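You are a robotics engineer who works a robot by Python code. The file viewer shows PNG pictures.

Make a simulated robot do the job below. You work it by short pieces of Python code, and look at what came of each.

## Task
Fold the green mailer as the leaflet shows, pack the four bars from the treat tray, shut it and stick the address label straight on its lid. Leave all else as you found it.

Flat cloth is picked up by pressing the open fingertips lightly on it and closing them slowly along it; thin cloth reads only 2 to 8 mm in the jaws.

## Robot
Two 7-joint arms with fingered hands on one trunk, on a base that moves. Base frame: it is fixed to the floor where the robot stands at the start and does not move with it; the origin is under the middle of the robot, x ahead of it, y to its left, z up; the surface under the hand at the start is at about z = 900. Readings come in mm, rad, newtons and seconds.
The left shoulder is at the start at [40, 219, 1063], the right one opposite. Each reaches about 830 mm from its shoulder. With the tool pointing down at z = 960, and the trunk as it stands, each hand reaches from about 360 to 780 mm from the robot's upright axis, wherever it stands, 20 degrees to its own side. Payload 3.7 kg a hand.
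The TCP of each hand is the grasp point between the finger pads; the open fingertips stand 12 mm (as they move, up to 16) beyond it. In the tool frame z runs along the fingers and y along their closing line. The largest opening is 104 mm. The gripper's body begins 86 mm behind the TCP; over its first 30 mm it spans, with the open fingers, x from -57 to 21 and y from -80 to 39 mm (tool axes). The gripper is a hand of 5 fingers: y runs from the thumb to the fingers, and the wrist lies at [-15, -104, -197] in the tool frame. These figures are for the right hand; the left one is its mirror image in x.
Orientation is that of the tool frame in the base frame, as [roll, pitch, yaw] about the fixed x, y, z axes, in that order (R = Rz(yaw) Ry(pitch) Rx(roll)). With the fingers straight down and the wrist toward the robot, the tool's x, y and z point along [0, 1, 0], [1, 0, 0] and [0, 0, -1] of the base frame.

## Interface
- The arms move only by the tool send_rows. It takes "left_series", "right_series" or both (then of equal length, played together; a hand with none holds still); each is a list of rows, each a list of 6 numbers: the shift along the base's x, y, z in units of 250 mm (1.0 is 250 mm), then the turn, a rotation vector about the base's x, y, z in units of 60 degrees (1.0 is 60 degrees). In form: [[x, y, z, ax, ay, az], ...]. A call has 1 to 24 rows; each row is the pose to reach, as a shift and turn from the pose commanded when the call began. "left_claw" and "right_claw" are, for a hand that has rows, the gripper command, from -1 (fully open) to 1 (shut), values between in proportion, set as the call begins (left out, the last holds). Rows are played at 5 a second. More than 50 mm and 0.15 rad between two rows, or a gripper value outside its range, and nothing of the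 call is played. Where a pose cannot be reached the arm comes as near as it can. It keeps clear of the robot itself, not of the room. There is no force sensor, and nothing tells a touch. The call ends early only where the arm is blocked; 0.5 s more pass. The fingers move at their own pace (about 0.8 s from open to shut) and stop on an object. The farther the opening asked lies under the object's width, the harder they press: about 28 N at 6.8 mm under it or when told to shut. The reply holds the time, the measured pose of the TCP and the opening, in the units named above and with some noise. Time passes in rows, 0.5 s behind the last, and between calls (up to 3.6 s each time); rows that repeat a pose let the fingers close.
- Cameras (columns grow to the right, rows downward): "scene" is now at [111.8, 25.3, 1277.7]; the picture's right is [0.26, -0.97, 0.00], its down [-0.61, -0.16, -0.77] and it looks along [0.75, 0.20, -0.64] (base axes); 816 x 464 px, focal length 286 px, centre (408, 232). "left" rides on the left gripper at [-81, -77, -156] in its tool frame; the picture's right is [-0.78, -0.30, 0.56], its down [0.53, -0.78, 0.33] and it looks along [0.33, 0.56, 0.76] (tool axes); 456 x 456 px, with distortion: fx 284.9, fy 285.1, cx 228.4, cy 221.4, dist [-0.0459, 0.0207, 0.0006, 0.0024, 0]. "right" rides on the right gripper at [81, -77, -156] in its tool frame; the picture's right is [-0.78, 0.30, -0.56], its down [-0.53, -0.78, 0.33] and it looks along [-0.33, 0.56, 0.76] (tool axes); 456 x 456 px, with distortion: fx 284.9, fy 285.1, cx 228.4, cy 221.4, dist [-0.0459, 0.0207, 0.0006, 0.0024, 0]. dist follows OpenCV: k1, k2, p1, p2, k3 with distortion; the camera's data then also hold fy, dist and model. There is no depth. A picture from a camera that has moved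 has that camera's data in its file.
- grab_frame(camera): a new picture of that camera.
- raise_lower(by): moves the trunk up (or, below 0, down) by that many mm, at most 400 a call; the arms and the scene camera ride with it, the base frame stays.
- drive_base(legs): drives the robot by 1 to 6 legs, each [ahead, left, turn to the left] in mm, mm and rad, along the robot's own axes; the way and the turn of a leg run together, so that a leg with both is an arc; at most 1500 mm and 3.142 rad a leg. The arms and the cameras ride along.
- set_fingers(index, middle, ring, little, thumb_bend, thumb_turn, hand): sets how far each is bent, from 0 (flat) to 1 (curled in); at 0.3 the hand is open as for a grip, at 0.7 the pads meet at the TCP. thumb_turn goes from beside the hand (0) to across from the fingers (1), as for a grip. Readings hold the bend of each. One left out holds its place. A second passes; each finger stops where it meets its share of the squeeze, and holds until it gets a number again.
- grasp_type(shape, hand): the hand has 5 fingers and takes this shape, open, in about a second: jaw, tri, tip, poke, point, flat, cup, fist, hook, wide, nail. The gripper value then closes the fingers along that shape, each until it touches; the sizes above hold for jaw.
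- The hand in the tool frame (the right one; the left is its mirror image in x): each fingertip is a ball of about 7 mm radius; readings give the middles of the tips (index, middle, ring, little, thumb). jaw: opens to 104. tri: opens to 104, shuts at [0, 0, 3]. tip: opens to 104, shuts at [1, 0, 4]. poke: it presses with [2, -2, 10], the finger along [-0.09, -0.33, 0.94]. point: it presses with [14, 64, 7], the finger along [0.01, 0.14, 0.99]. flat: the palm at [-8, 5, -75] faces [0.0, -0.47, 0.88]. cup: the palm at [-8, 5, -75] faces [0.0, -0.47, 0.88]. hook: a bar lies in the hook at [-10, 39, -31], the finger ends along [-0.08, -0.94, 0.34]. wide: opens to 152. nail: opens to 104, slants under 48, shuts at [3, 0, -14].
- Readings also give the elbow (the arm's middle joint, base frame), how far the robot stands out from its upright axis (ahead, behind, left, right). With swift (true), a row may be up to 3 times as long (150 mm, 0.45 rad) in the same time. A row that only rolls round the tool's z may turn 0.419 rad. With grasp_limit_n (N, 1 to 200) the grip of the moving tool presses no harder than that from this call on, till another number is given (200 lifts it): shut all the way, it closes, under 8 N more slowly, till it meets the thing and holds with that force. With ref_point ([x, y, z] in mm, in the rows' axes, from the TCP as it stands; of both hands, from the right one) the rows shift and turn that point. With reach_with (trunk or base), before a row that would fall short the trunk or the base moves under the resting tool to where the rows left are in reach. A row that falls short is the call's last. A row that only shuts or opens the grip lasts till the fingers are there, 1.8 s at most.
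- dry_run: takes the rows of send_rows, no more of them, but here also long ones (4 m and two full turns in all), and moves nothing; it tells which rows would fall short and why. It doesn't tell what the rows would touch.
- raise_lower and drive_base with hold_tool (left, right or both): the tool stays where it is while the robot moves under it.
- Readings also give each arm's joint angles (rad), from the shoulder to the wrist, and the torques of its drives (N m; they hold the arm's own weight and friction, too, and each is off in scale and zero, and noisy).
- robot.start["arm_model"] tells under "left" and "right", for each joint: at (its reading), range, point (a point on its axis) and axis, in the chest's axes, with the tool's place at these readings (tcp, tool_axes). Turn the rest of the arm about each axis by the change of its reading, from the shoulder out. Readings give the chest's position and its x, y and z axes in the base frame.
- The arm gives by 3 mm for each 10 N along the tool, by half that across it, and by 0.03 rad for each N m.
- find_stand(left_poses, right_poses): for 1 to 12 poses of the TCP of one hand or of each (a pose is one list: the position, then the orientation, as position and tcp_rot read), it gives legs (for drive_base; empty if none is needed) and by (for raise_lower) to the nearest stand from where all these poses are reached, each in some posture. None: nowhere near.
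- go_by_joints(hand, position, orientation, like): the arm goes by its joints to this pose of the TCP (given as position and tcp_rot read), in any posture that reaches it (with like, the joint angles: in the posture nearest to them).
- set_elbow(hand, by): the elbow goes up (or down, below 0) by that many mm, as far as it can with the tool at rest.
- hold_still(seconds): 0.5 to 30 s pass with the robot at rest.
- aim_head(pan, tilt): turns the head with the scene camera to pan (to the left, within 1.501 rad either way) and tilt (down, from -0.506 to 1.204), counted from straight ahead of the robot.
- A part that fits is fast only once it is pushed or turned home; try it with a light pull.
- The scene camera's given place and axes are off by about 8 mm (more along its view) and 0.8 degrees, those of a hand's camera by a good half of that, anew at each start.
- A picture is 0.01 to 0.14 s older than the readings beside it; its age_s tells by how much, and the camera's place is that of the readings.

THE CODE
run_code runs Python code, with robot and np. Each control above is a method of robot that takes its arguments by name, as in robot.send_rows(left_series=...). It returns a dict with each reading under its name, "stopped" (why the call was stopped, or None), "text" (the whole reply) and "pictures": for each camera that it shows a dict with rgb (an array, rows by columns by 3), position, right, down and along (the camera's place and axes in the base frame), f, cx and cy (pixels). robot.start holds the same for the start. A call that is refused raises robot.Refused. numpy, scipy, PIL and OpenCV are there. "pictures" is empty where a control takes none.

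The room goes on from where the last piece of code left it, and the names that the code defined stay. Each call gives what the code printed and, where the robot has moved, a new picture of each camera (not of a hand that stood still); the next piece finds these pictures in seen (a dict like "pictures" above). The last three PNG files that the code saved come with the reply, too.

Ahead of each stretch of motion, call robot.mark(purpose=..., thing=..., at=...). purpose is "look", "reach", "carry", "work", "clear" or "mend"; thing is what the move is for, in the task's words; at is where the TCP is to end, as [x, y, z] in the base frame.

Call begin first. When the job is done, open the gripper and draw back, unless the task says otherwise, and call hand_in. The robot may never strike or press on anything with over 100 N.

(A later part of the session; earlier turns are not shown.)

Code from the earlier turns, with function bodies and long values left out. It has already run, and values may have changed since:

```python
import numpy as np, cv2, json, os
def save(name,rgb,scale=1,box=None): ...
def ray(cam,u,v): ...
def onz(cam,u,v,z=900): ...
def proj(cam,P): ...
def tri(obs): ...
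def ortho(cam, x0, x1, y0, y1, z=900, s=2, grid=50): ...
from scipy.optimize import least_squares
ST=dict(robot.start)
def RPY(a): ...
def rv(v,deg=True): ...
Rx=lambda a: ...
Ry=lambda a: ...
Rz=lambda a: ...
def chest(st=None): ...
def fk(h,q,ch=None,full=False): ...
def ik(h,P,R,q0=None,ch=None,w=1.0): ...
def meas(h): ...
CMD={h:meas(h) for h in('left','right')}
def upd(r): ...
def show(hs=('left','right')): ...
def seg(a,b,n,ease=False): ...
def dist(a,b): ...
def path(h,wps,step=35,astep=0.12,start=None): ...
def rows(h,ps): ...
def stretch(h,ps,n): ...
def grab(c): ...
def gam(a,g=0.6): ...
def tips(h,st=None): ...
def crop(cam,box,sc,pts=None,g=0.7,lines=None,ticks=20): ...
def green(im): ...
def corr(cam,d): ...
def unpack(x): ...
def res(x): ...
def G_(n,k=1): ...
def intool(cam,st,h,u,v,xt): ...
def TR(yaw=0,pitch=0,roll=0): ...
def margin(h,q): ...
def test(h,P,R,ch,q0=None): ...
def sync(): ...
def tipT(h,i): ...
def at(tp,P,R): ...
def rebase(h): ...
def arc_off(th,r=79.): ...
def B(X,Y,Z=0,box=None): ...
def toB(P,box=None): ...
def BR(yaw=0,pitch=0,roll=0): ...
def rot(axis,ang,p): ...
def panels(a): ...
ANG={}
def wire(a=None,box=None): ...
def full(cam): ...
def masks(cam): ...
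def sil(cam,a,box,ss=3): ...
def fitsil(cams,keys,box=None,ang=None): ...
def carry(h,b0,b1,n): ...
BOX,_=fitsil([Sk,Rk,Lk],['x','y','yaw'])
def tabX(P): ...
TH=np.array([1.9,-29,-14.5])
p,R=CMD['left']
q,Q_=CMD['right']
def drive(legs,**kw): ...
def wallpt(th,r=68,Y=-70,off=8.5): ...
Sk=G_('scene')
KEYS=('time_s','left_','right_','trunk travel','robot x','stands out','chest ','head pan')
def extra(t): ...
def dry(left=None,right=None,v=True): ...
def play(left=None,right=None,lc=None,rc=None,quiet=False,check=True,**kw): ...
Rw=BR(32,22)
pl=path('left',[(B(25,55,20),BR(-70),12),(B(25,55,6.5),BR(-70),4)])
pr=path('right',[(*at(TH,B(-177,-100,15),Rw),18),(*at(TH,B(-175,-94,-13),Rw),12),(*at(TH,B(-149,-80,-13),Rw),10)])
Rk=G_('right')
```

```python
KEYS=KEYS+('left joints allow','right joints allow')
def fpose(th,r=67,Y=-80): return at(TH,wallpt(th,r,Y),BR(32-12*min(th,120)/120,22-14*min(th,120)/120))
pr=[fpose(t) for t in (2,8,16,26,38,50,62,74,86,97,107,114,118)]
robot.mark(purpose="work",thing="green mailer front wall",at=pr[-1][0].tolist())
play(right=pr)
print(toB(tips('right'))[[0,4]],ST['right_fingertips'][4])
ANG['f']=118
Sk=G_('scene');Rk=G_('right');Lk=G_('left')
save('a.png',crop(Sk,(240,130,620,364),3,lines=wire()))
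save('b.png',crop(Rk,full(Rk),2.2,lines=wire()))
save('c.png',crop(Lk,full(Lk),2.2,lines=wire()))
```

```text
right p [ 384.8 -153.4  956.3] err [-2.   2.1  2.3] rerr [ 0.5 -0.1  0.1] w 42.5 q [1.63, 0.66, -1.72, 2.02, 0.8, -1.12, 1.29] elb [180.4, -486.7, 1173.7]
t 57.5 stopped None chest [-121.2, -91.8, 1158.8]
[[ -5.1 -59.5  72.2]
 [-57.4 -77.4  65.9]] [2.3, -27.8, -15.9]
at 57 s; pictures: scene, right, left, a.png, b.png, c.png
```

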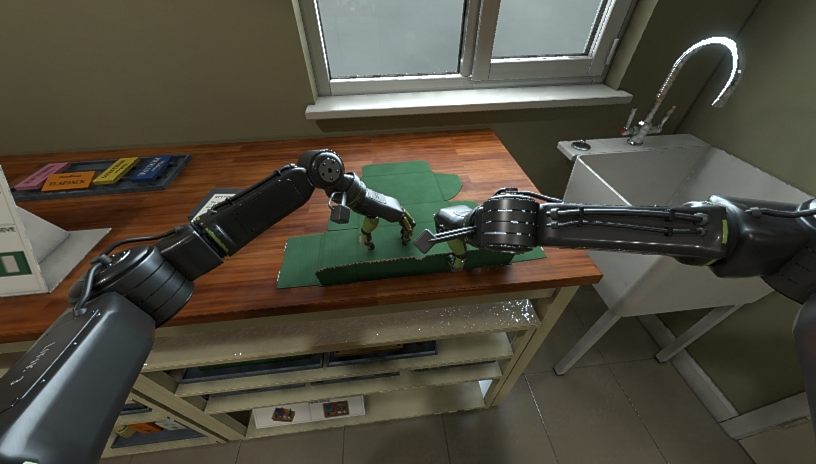

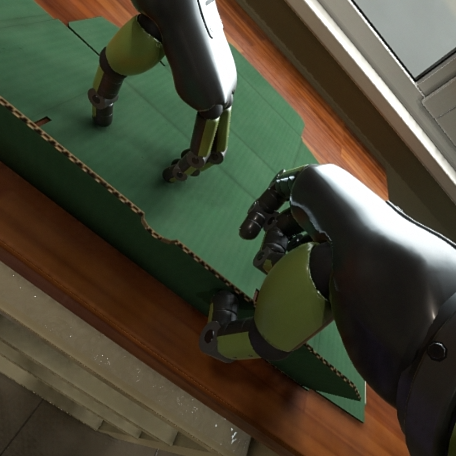

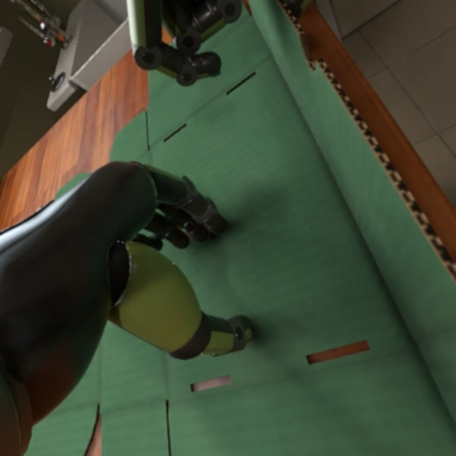

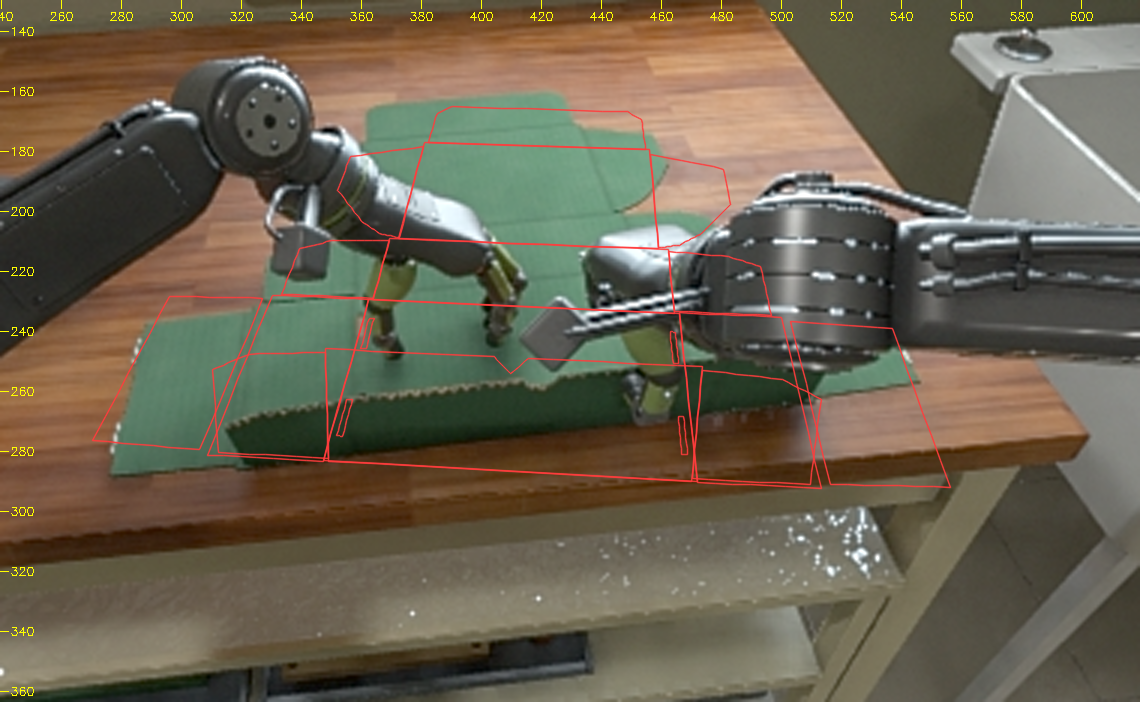

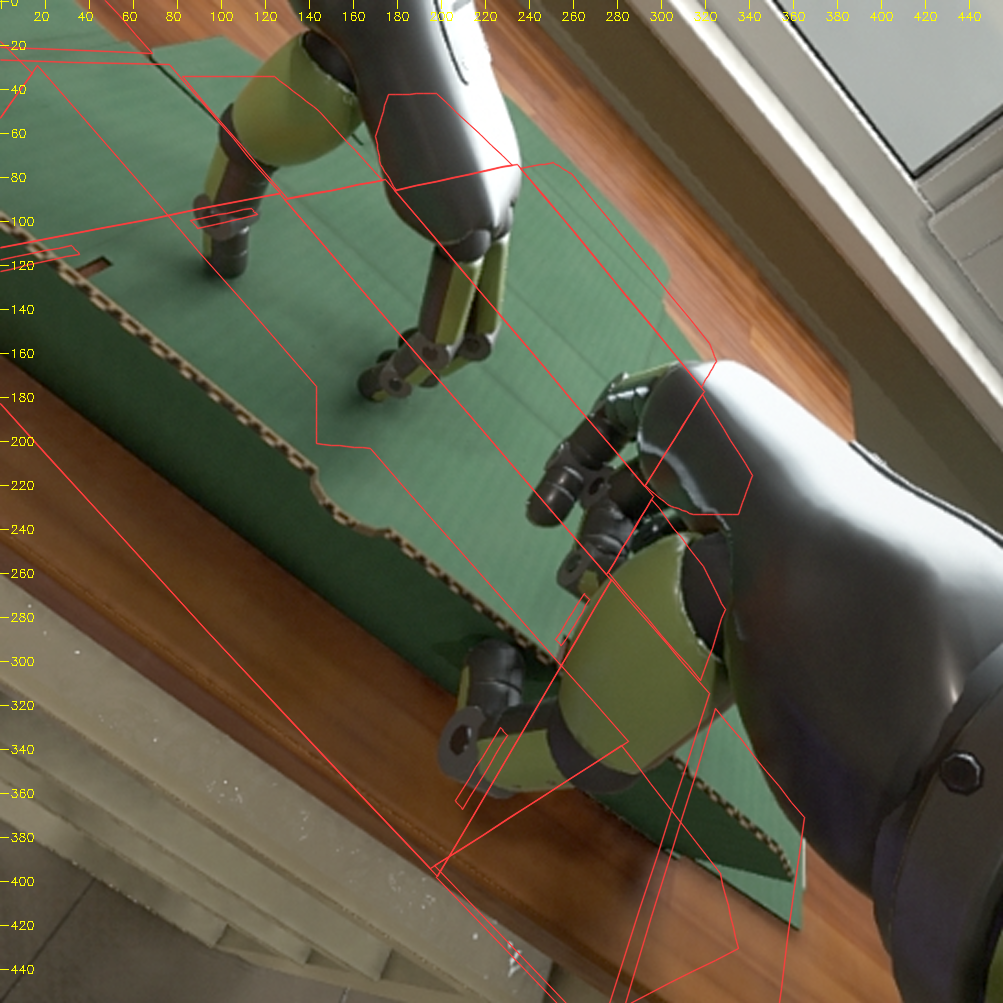

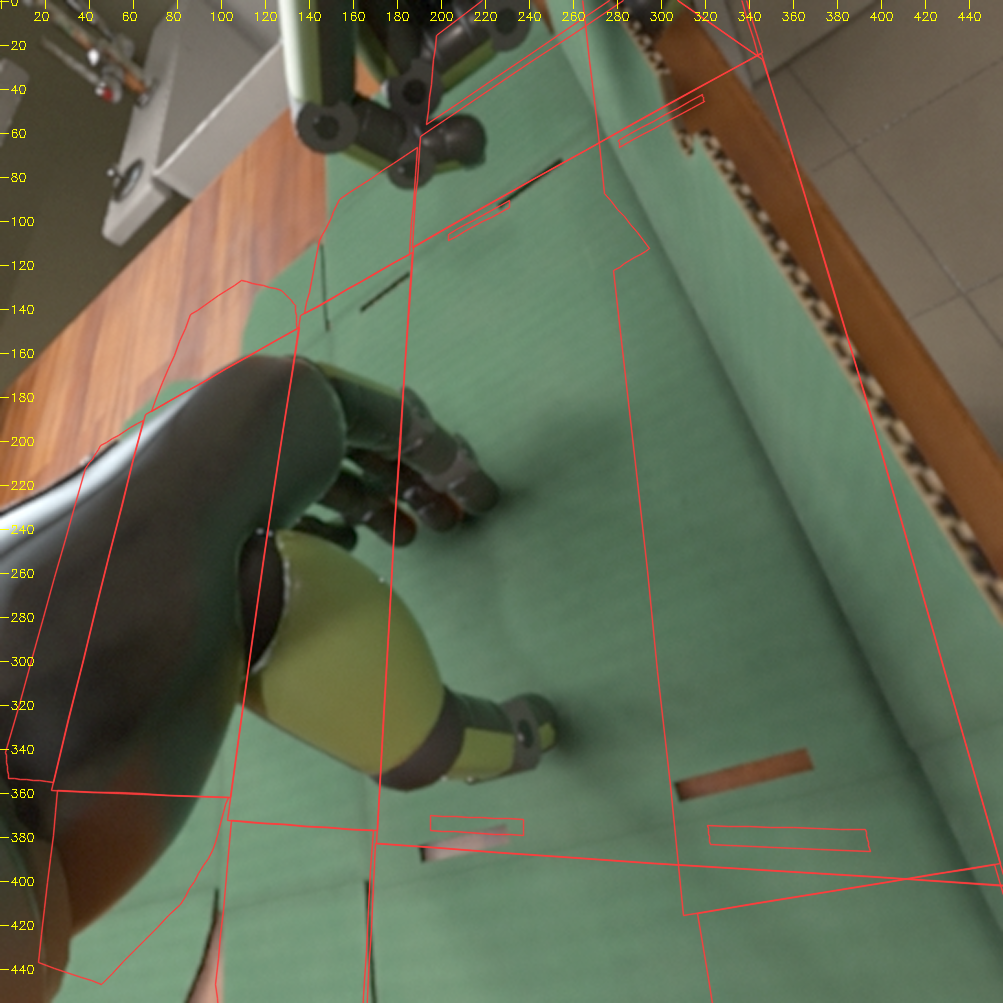

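```python
def xf(a):
    g=lambda k:a.get(k,0);o={'floor':np.eye(4)}
    o['f']=F=rot([0,1,0],g('f'),[-80,0,0]);o['b']=K=rot([0,-1,0],g('b'),[80,0,0]);o['lid']=Ld=K@rot([0,-1,0],g('lid'),[159.5,0,0])
    o['t']=Ld@rot([0,-1,0],g('t'),[314.5,0,0])
    for s,n in((1,'L'),(-1,'R')):
        o['fe'+n]=F@rot([s,0,0],g('fe'+n),[0,s*120.5,0]);o['be'+n]=K@rot([s,0,0],g('be'+n),[0,s*120.5,0])
        o['lf'+n]=Ld@rot([s,0,0],g('lf'+n),[0,s*112.5,0]);o['s'+n]=S=rot([s,0,0],g('s'+n),[0,s*124,0])
        o['i'+n]=S@rot([s,0,0],g('i'+n)/2,[0,s*203.5,0])@rot([s,0,0],g('i'+n)/2,[0,s*210,0])
    return o
def PP(n,X,Y,Z=0,a=None,box=None,local=False):
    q=(xf(ANG if a is None else a)[n]@np.array([X,Y,Z,1.]))[:3]
    return q if local else B(*q,box=box)
def fitpts(ob,keys,box=None,ang=None):
    box=dict(box or BOX);ang=dict(ANG if ang is None else ang)
    def un(x):
        b=dict(c=box['c'].copy(),yaw=box['yaw']);a=dict(ang)
        for k,v in zip(keys,x):
            if k in 'xyz':b['c']['xyz'.index(k)]+=v
            elif k=='yaw':b['yaw']+=v
            else:a[k]=a.get(k,0)+v
        return b,a
    def f(x):
        b,a=un(x);return np.r_[np.concatenate([proj(c,PP(n,X,Y,0,a,b))[0]-np.array(uv) for c,n,X,Y,uv in ob]),x*0.01]
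    s=least_squares(f,np.zeros(len(keys)),loss='soft_l1');print('res',s.fun[:2*len(ob)].reshape(-1,2).round(1).tolist());return un(s.x)
def look(k=1,names=('scene','right','left')):
    global Sk,Rk,Lk
    if 'scene' in names:Sk=G_('scene',k)
    if 'right' in names:Rk=G_('right',k)
    if 'left' in names:Lk=G_('left',k)
def pics(sbox=(240,130,620,364),ssc=3.4,w=True):
    l=wire() if w else None
    save('a.png',crop(Sk,sbox,ssc,lines=l));save('b.png',crop(Rk,full(Rk),2.2,lines=l));save('c.png',crop(Lk,full(Lk),2.2,lines=l))
c22=lambda a,b:(a/2.2-.27,b/2.2-.27)
ob=[(Lk,'floor',-25.5,119.5,c22(679,800)),(Lk,'floor',-58.5,119.5,c22(814,768)),(Lk,'floor',-58.5,115.5,c22(807,748)),(Lk,'floor',58.5,119.5,c22(424,861)),
(Lk,'floor',-58.5,-117.5,c22(561,161)),(Lk,'floor',58.5,-117.5,c22(362,308)),(Lk,'f',-159,11,c22(694,135)),
(Rk,'f',-159,11,c22(313,470)),(Rk,'f',-159,-11,c22(390,530)),(Rk,'iR',-73.5,-286.5,c22(800,930)),(Sk,'iL',-73.5,286.5,(240+112/3,130+474/3)),(Sk,'iR',-73.5,-286.5,(240+919/3,130+381/3)),(Sk,'feL',-141,196,(240+229/3,130+427/3)),(Rk,'feR',-141,-196,c22(795,880))]
BOX,ANG=fitpts(ob,['x','y','yaw','f'],ang={'f':85});print(BOX,ANG)
pics()
print(toB(tips('left')),toB(tips('right'))[[0,4]])
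```

```text
res [[-0.6, 1.3], [0.5, 0.5], [0.2, 1.1], [-3.4, 1.2], [0.4, -2.2], [-1.5, 0.1], [0.4, -9.6], [4.4, 0.8], [2.2, -0.1], [1.2, 0.7], [-1.8, -0.1], [1.3, -0.8], [-2.3, -1.2], [2.2, -0.2]]
{'c': array([448.2, -88. , 902. ]), 'yaw': np.float64(9.249805573360025)} {'f': np.float64(77.91020519822584)}
[[ 5.1 17.   8.3]
 [22.9 17.4  7.8]
 [38.9 17.1 10.9]
 [54.5 17.6 24.9]
 [ 3.2 92.4  9.2]] [[ -48.1  -49.9   72.2]
 [-103.   -56.3   65.9]]
at 57 s; pictures: a.png, b.png, c.png
```

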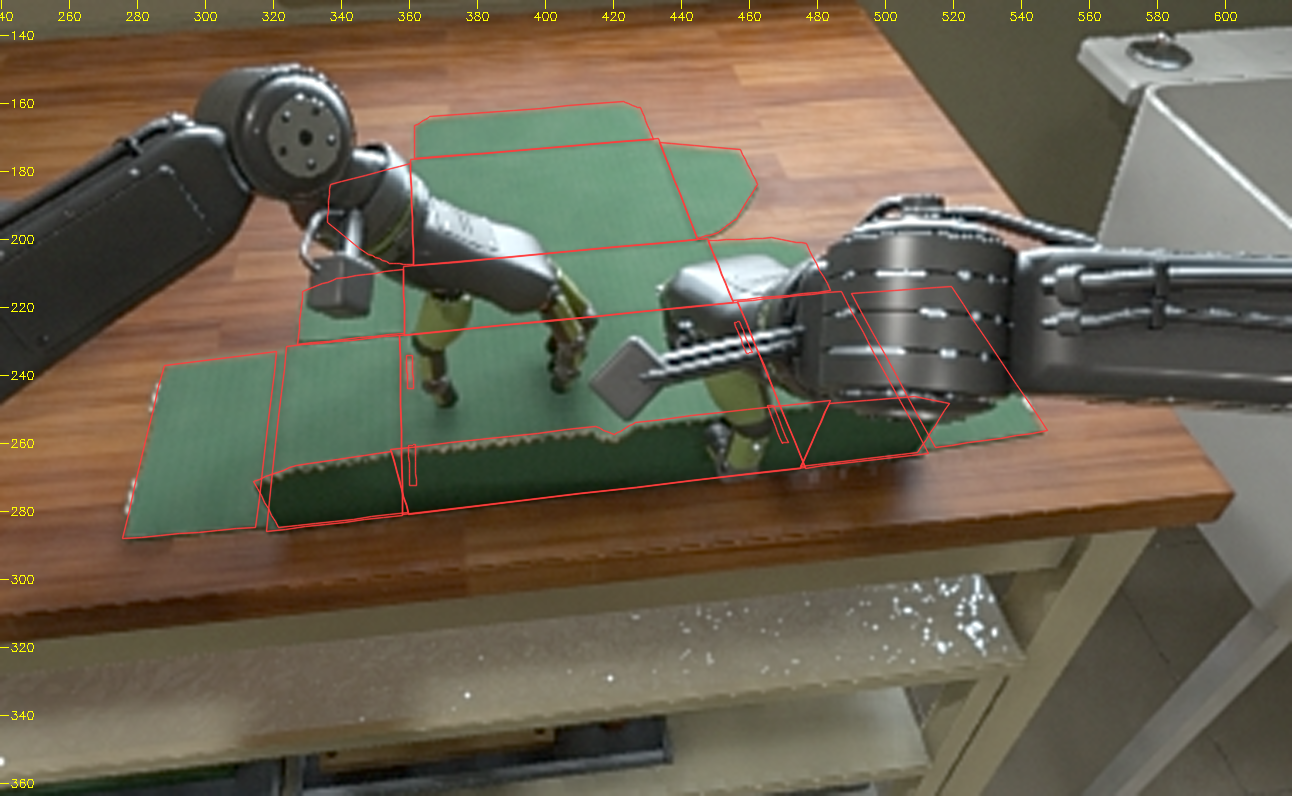

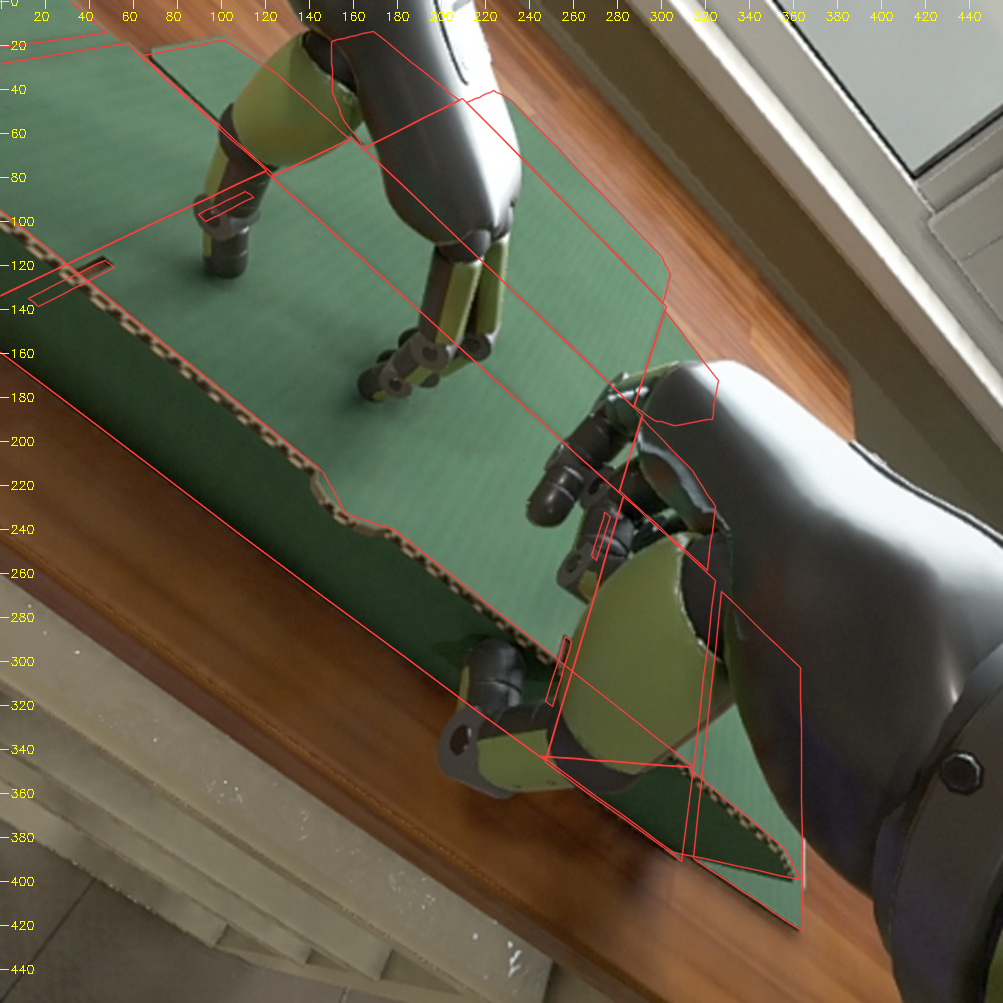

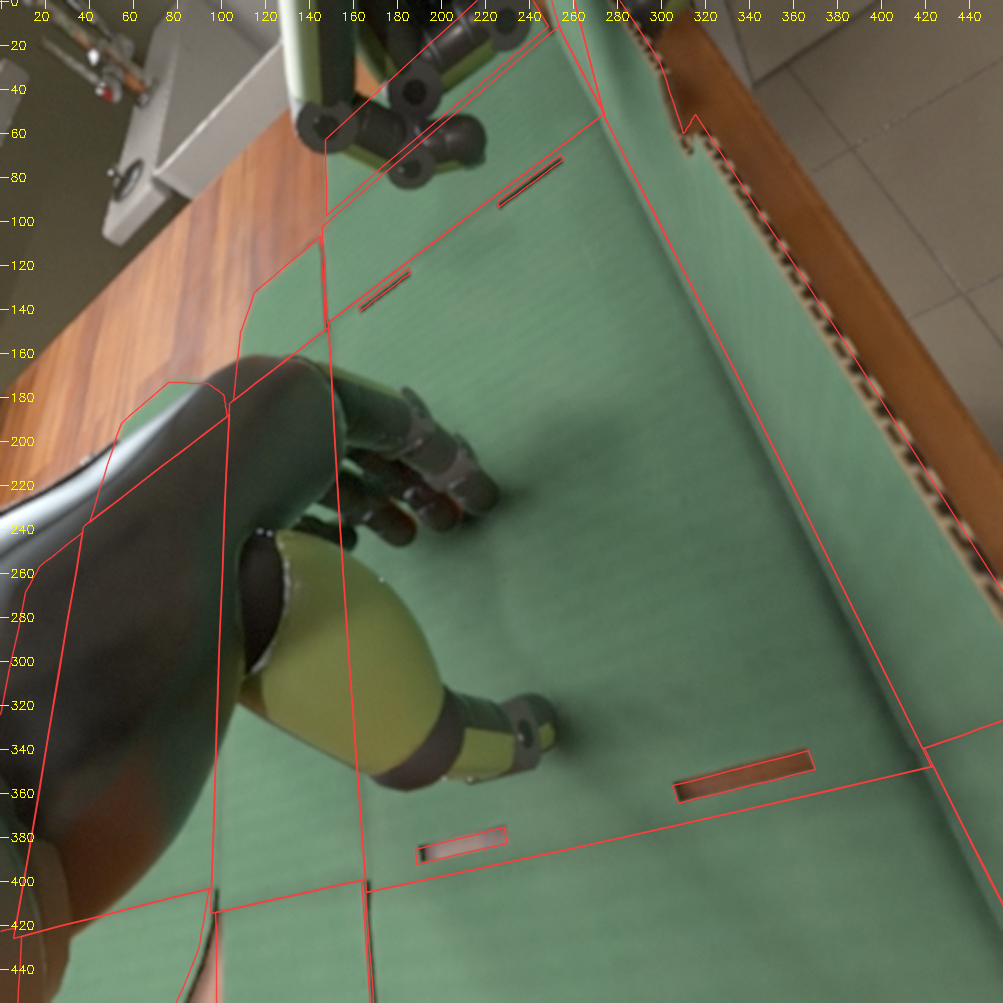

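```python
p,R=CMD['left']
play(left=path('left',[(p+[0,0,-6],None,3)]))
def fpose(th,r=67,Y=-52): return at(TH,wallpt(th,r,Y,10),BR(8,8))
pr=path('right',[(*fpose(80),10)])+[fpose(t) for t in (88,98,108,116,122)]
robot.mark(purpose="work",thing="green mailer front wall",at=pr[-1][0].tolist())
play(right=pr)
print(toB(tips('left')),toB(tips('right'))[[0,4]],ST['right_fingertips'][4],ST['left_joint torques'])
ANG['f']=120
look();pics()
```

```text
left p [445.  -34.8 913.7] err [ 0.2 -2.6 11.2] rerr [-0.2 -0.1 -0.1] w 64.1 q [1.27, 0.44, -1.2, 1.25, 1.59, -1.15, -0.6] elb [198.5, 251.6, 1076.7]
t 58.4 stopped None chest [-122.4, -91.8, 1158.9]
right p [ 431.7 -140.2  953.7] err [-2.5  0.4  0.9] rerr [0.2 0.  0. ] w 41.4 q [1.61, 0.56, -1.71, 1.8, 0.85, -1.04, 1.18] elb [197.4, -460.3, 1171.2]
t 60.1 stopped None chest [-122.5, -91.4, 1164.8]
[[ 6.  12.7  7.9]
 [21.8 15.1  9.1]
 [38.  15.5 10.6]
 [53.5 16.  24.7]
 [ 2.9 93.4  8.4]] [[  0.5 -44.4  69.4]
 [-55.5 -49.9  62.6]] [3.3, -28.8, -15.1] [7.67, 1.34, 0.49, 0.67, -0.22, -0.81, -0.15]
at 60 s; pictures: scene, right, left, a.png, b.png, c.png
```

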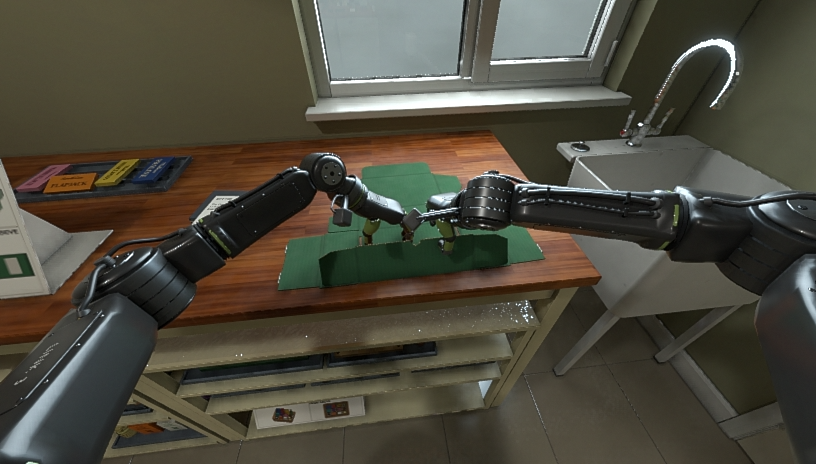

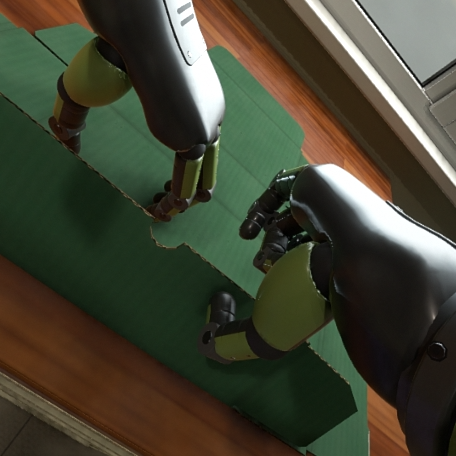

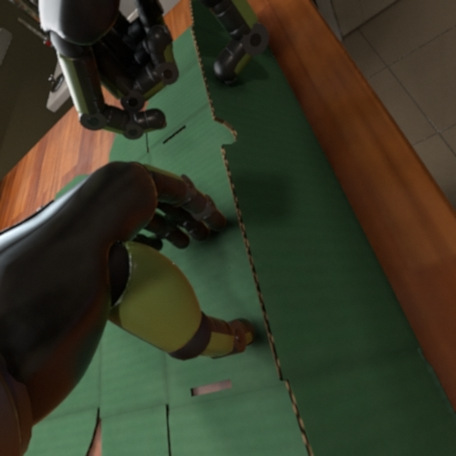

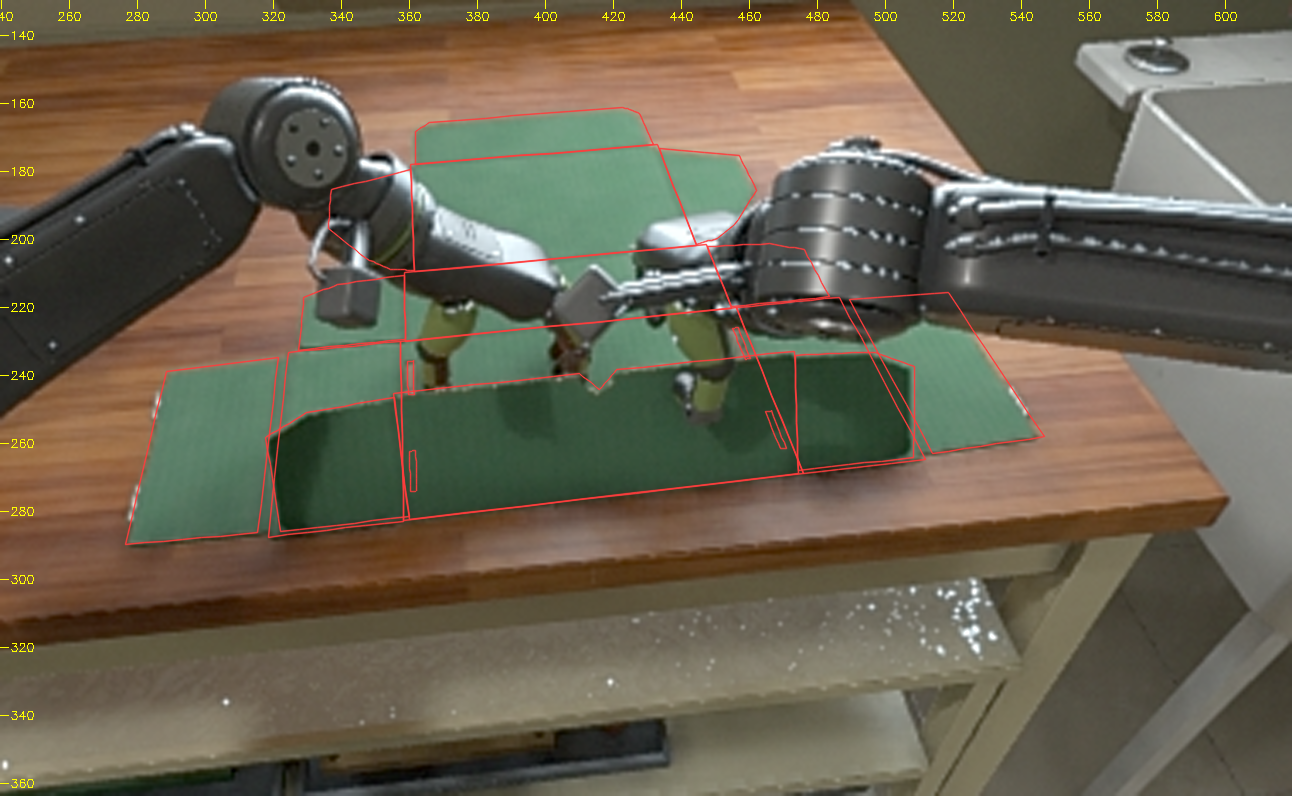

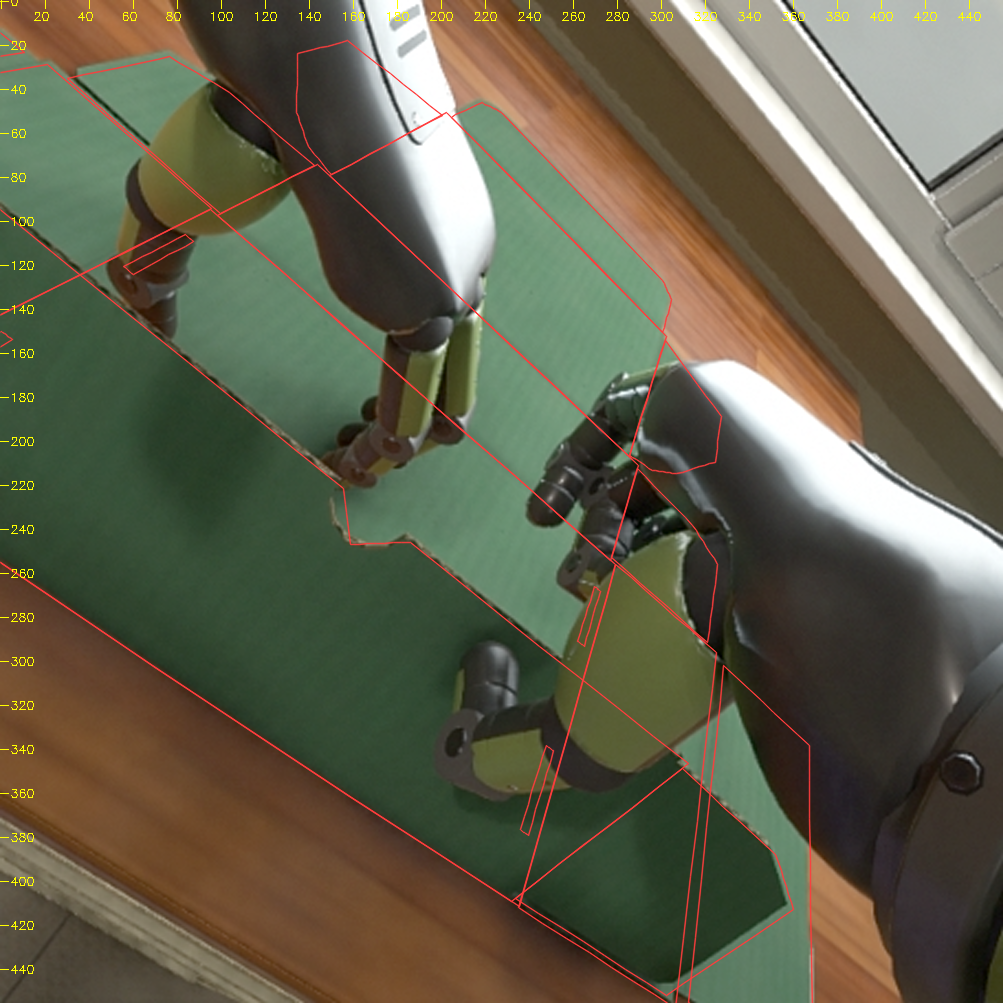

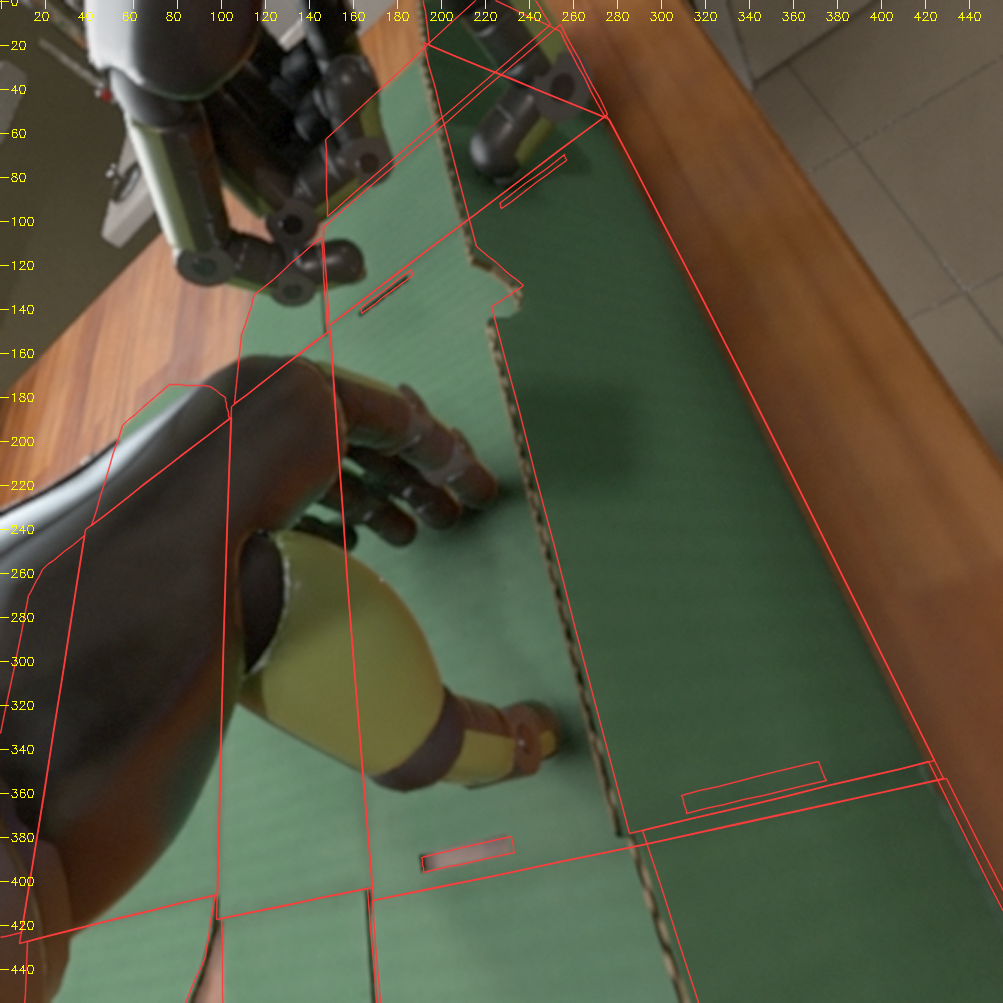

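```python
robot.mark(purpose="clear",thing="green mailer front wall",at=fpose(76)[0].tolist())
play(right=[fpose(t) for t in (114,102,88,76)])
look()
ANG['f']=90;pics()
```

```text
right p [ 381.5 -147.8  953. ] err [-0.5  1.3 -0.3] rerr [0.1 0.1 0. ] w 42.3 q [1.63, 0.64, -1.73, 2.01, 0.8, -1.13, 1.3] elb [186.4, -483.8, 1170.3]
t 61.9 stopped None chest [-122.0, -91.4, 1159.3]
at 62 s; pictures: scene, right, a.png, b.png, c.png
```

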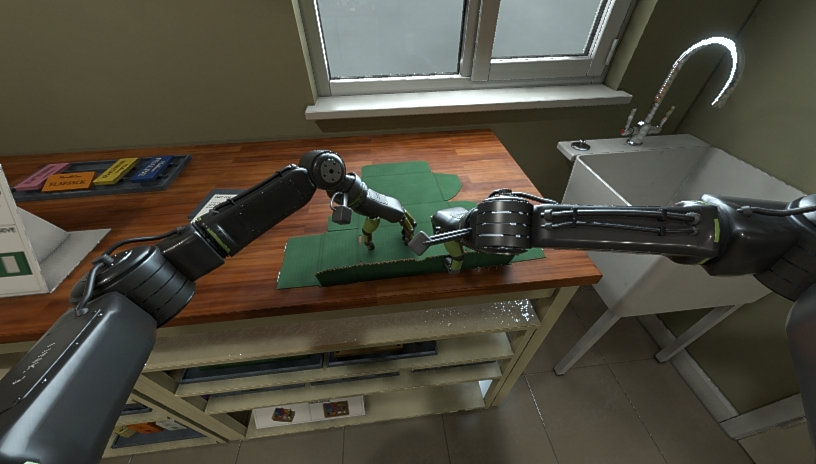

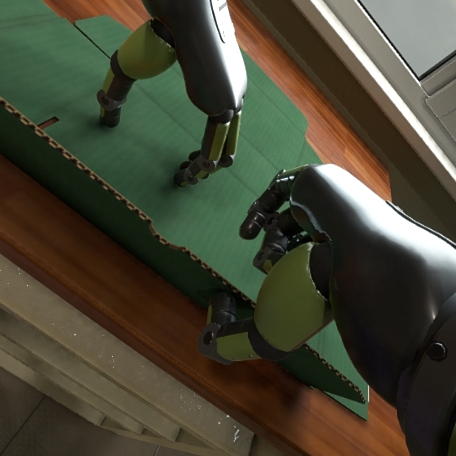

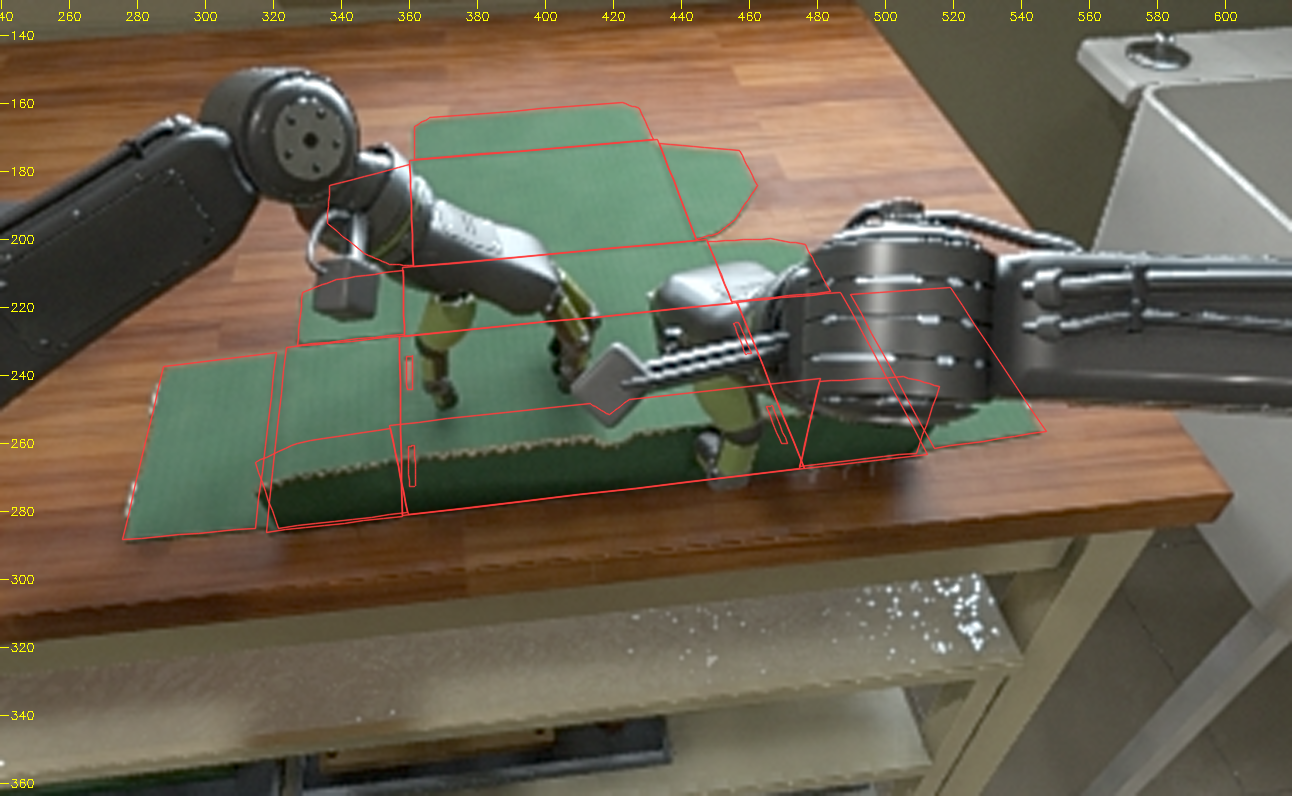

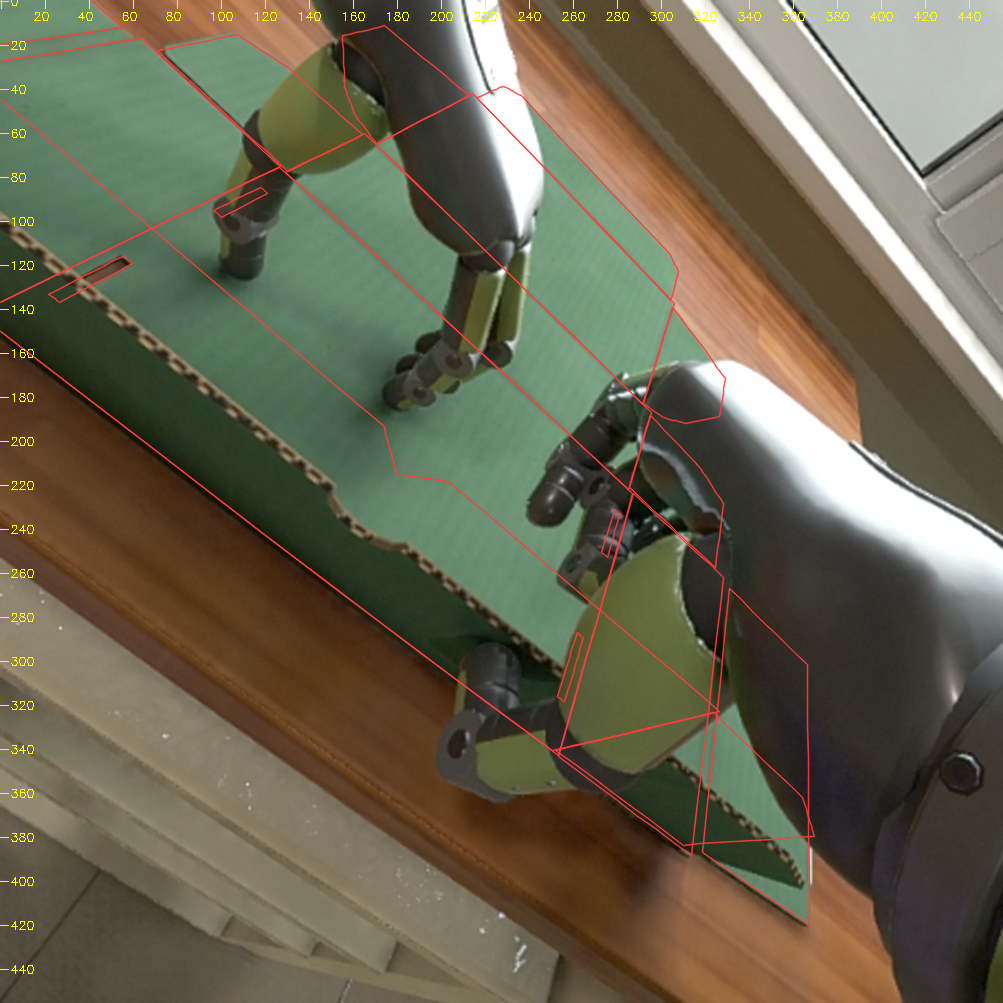

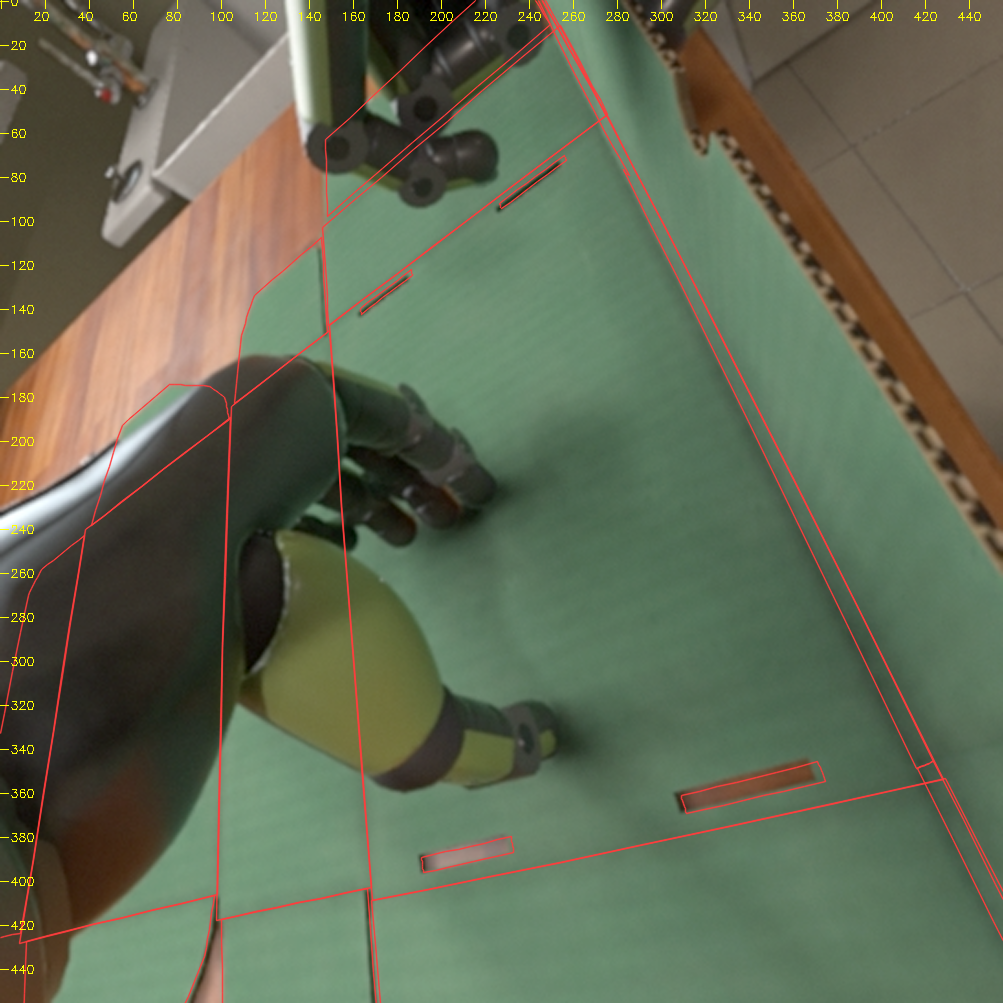

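```python
def fpose(th,r=67,Y=-52): return at(TH,wallpt(th,r,Y,10),BR(8,8+14*np.clip((76-th)/60,0,1)))
robot.mark(purpose="clear",thing="green mailer front wall",at=fpose(40)[0].tolist())
play(right=[fpose(t) for t in (68,58,48,40)])
look()
ANG['f']=40;pics()
```

```text
right p [ 351.  -153.2  931.7] err [-0.7  0.6  1. ] rerr [-0.1  0.   0.1] w 41.6 q [1.52, 0.7, -1.78, 2.2, 0.45, -1.19, 1.5] elb [171.9, -496.9, 1143.0]
t 63.2 stopped None chest [-121.7, -91.6, 1160.7]
at 63 s; pictures: scene, right, a.png, b.png, c.png
```

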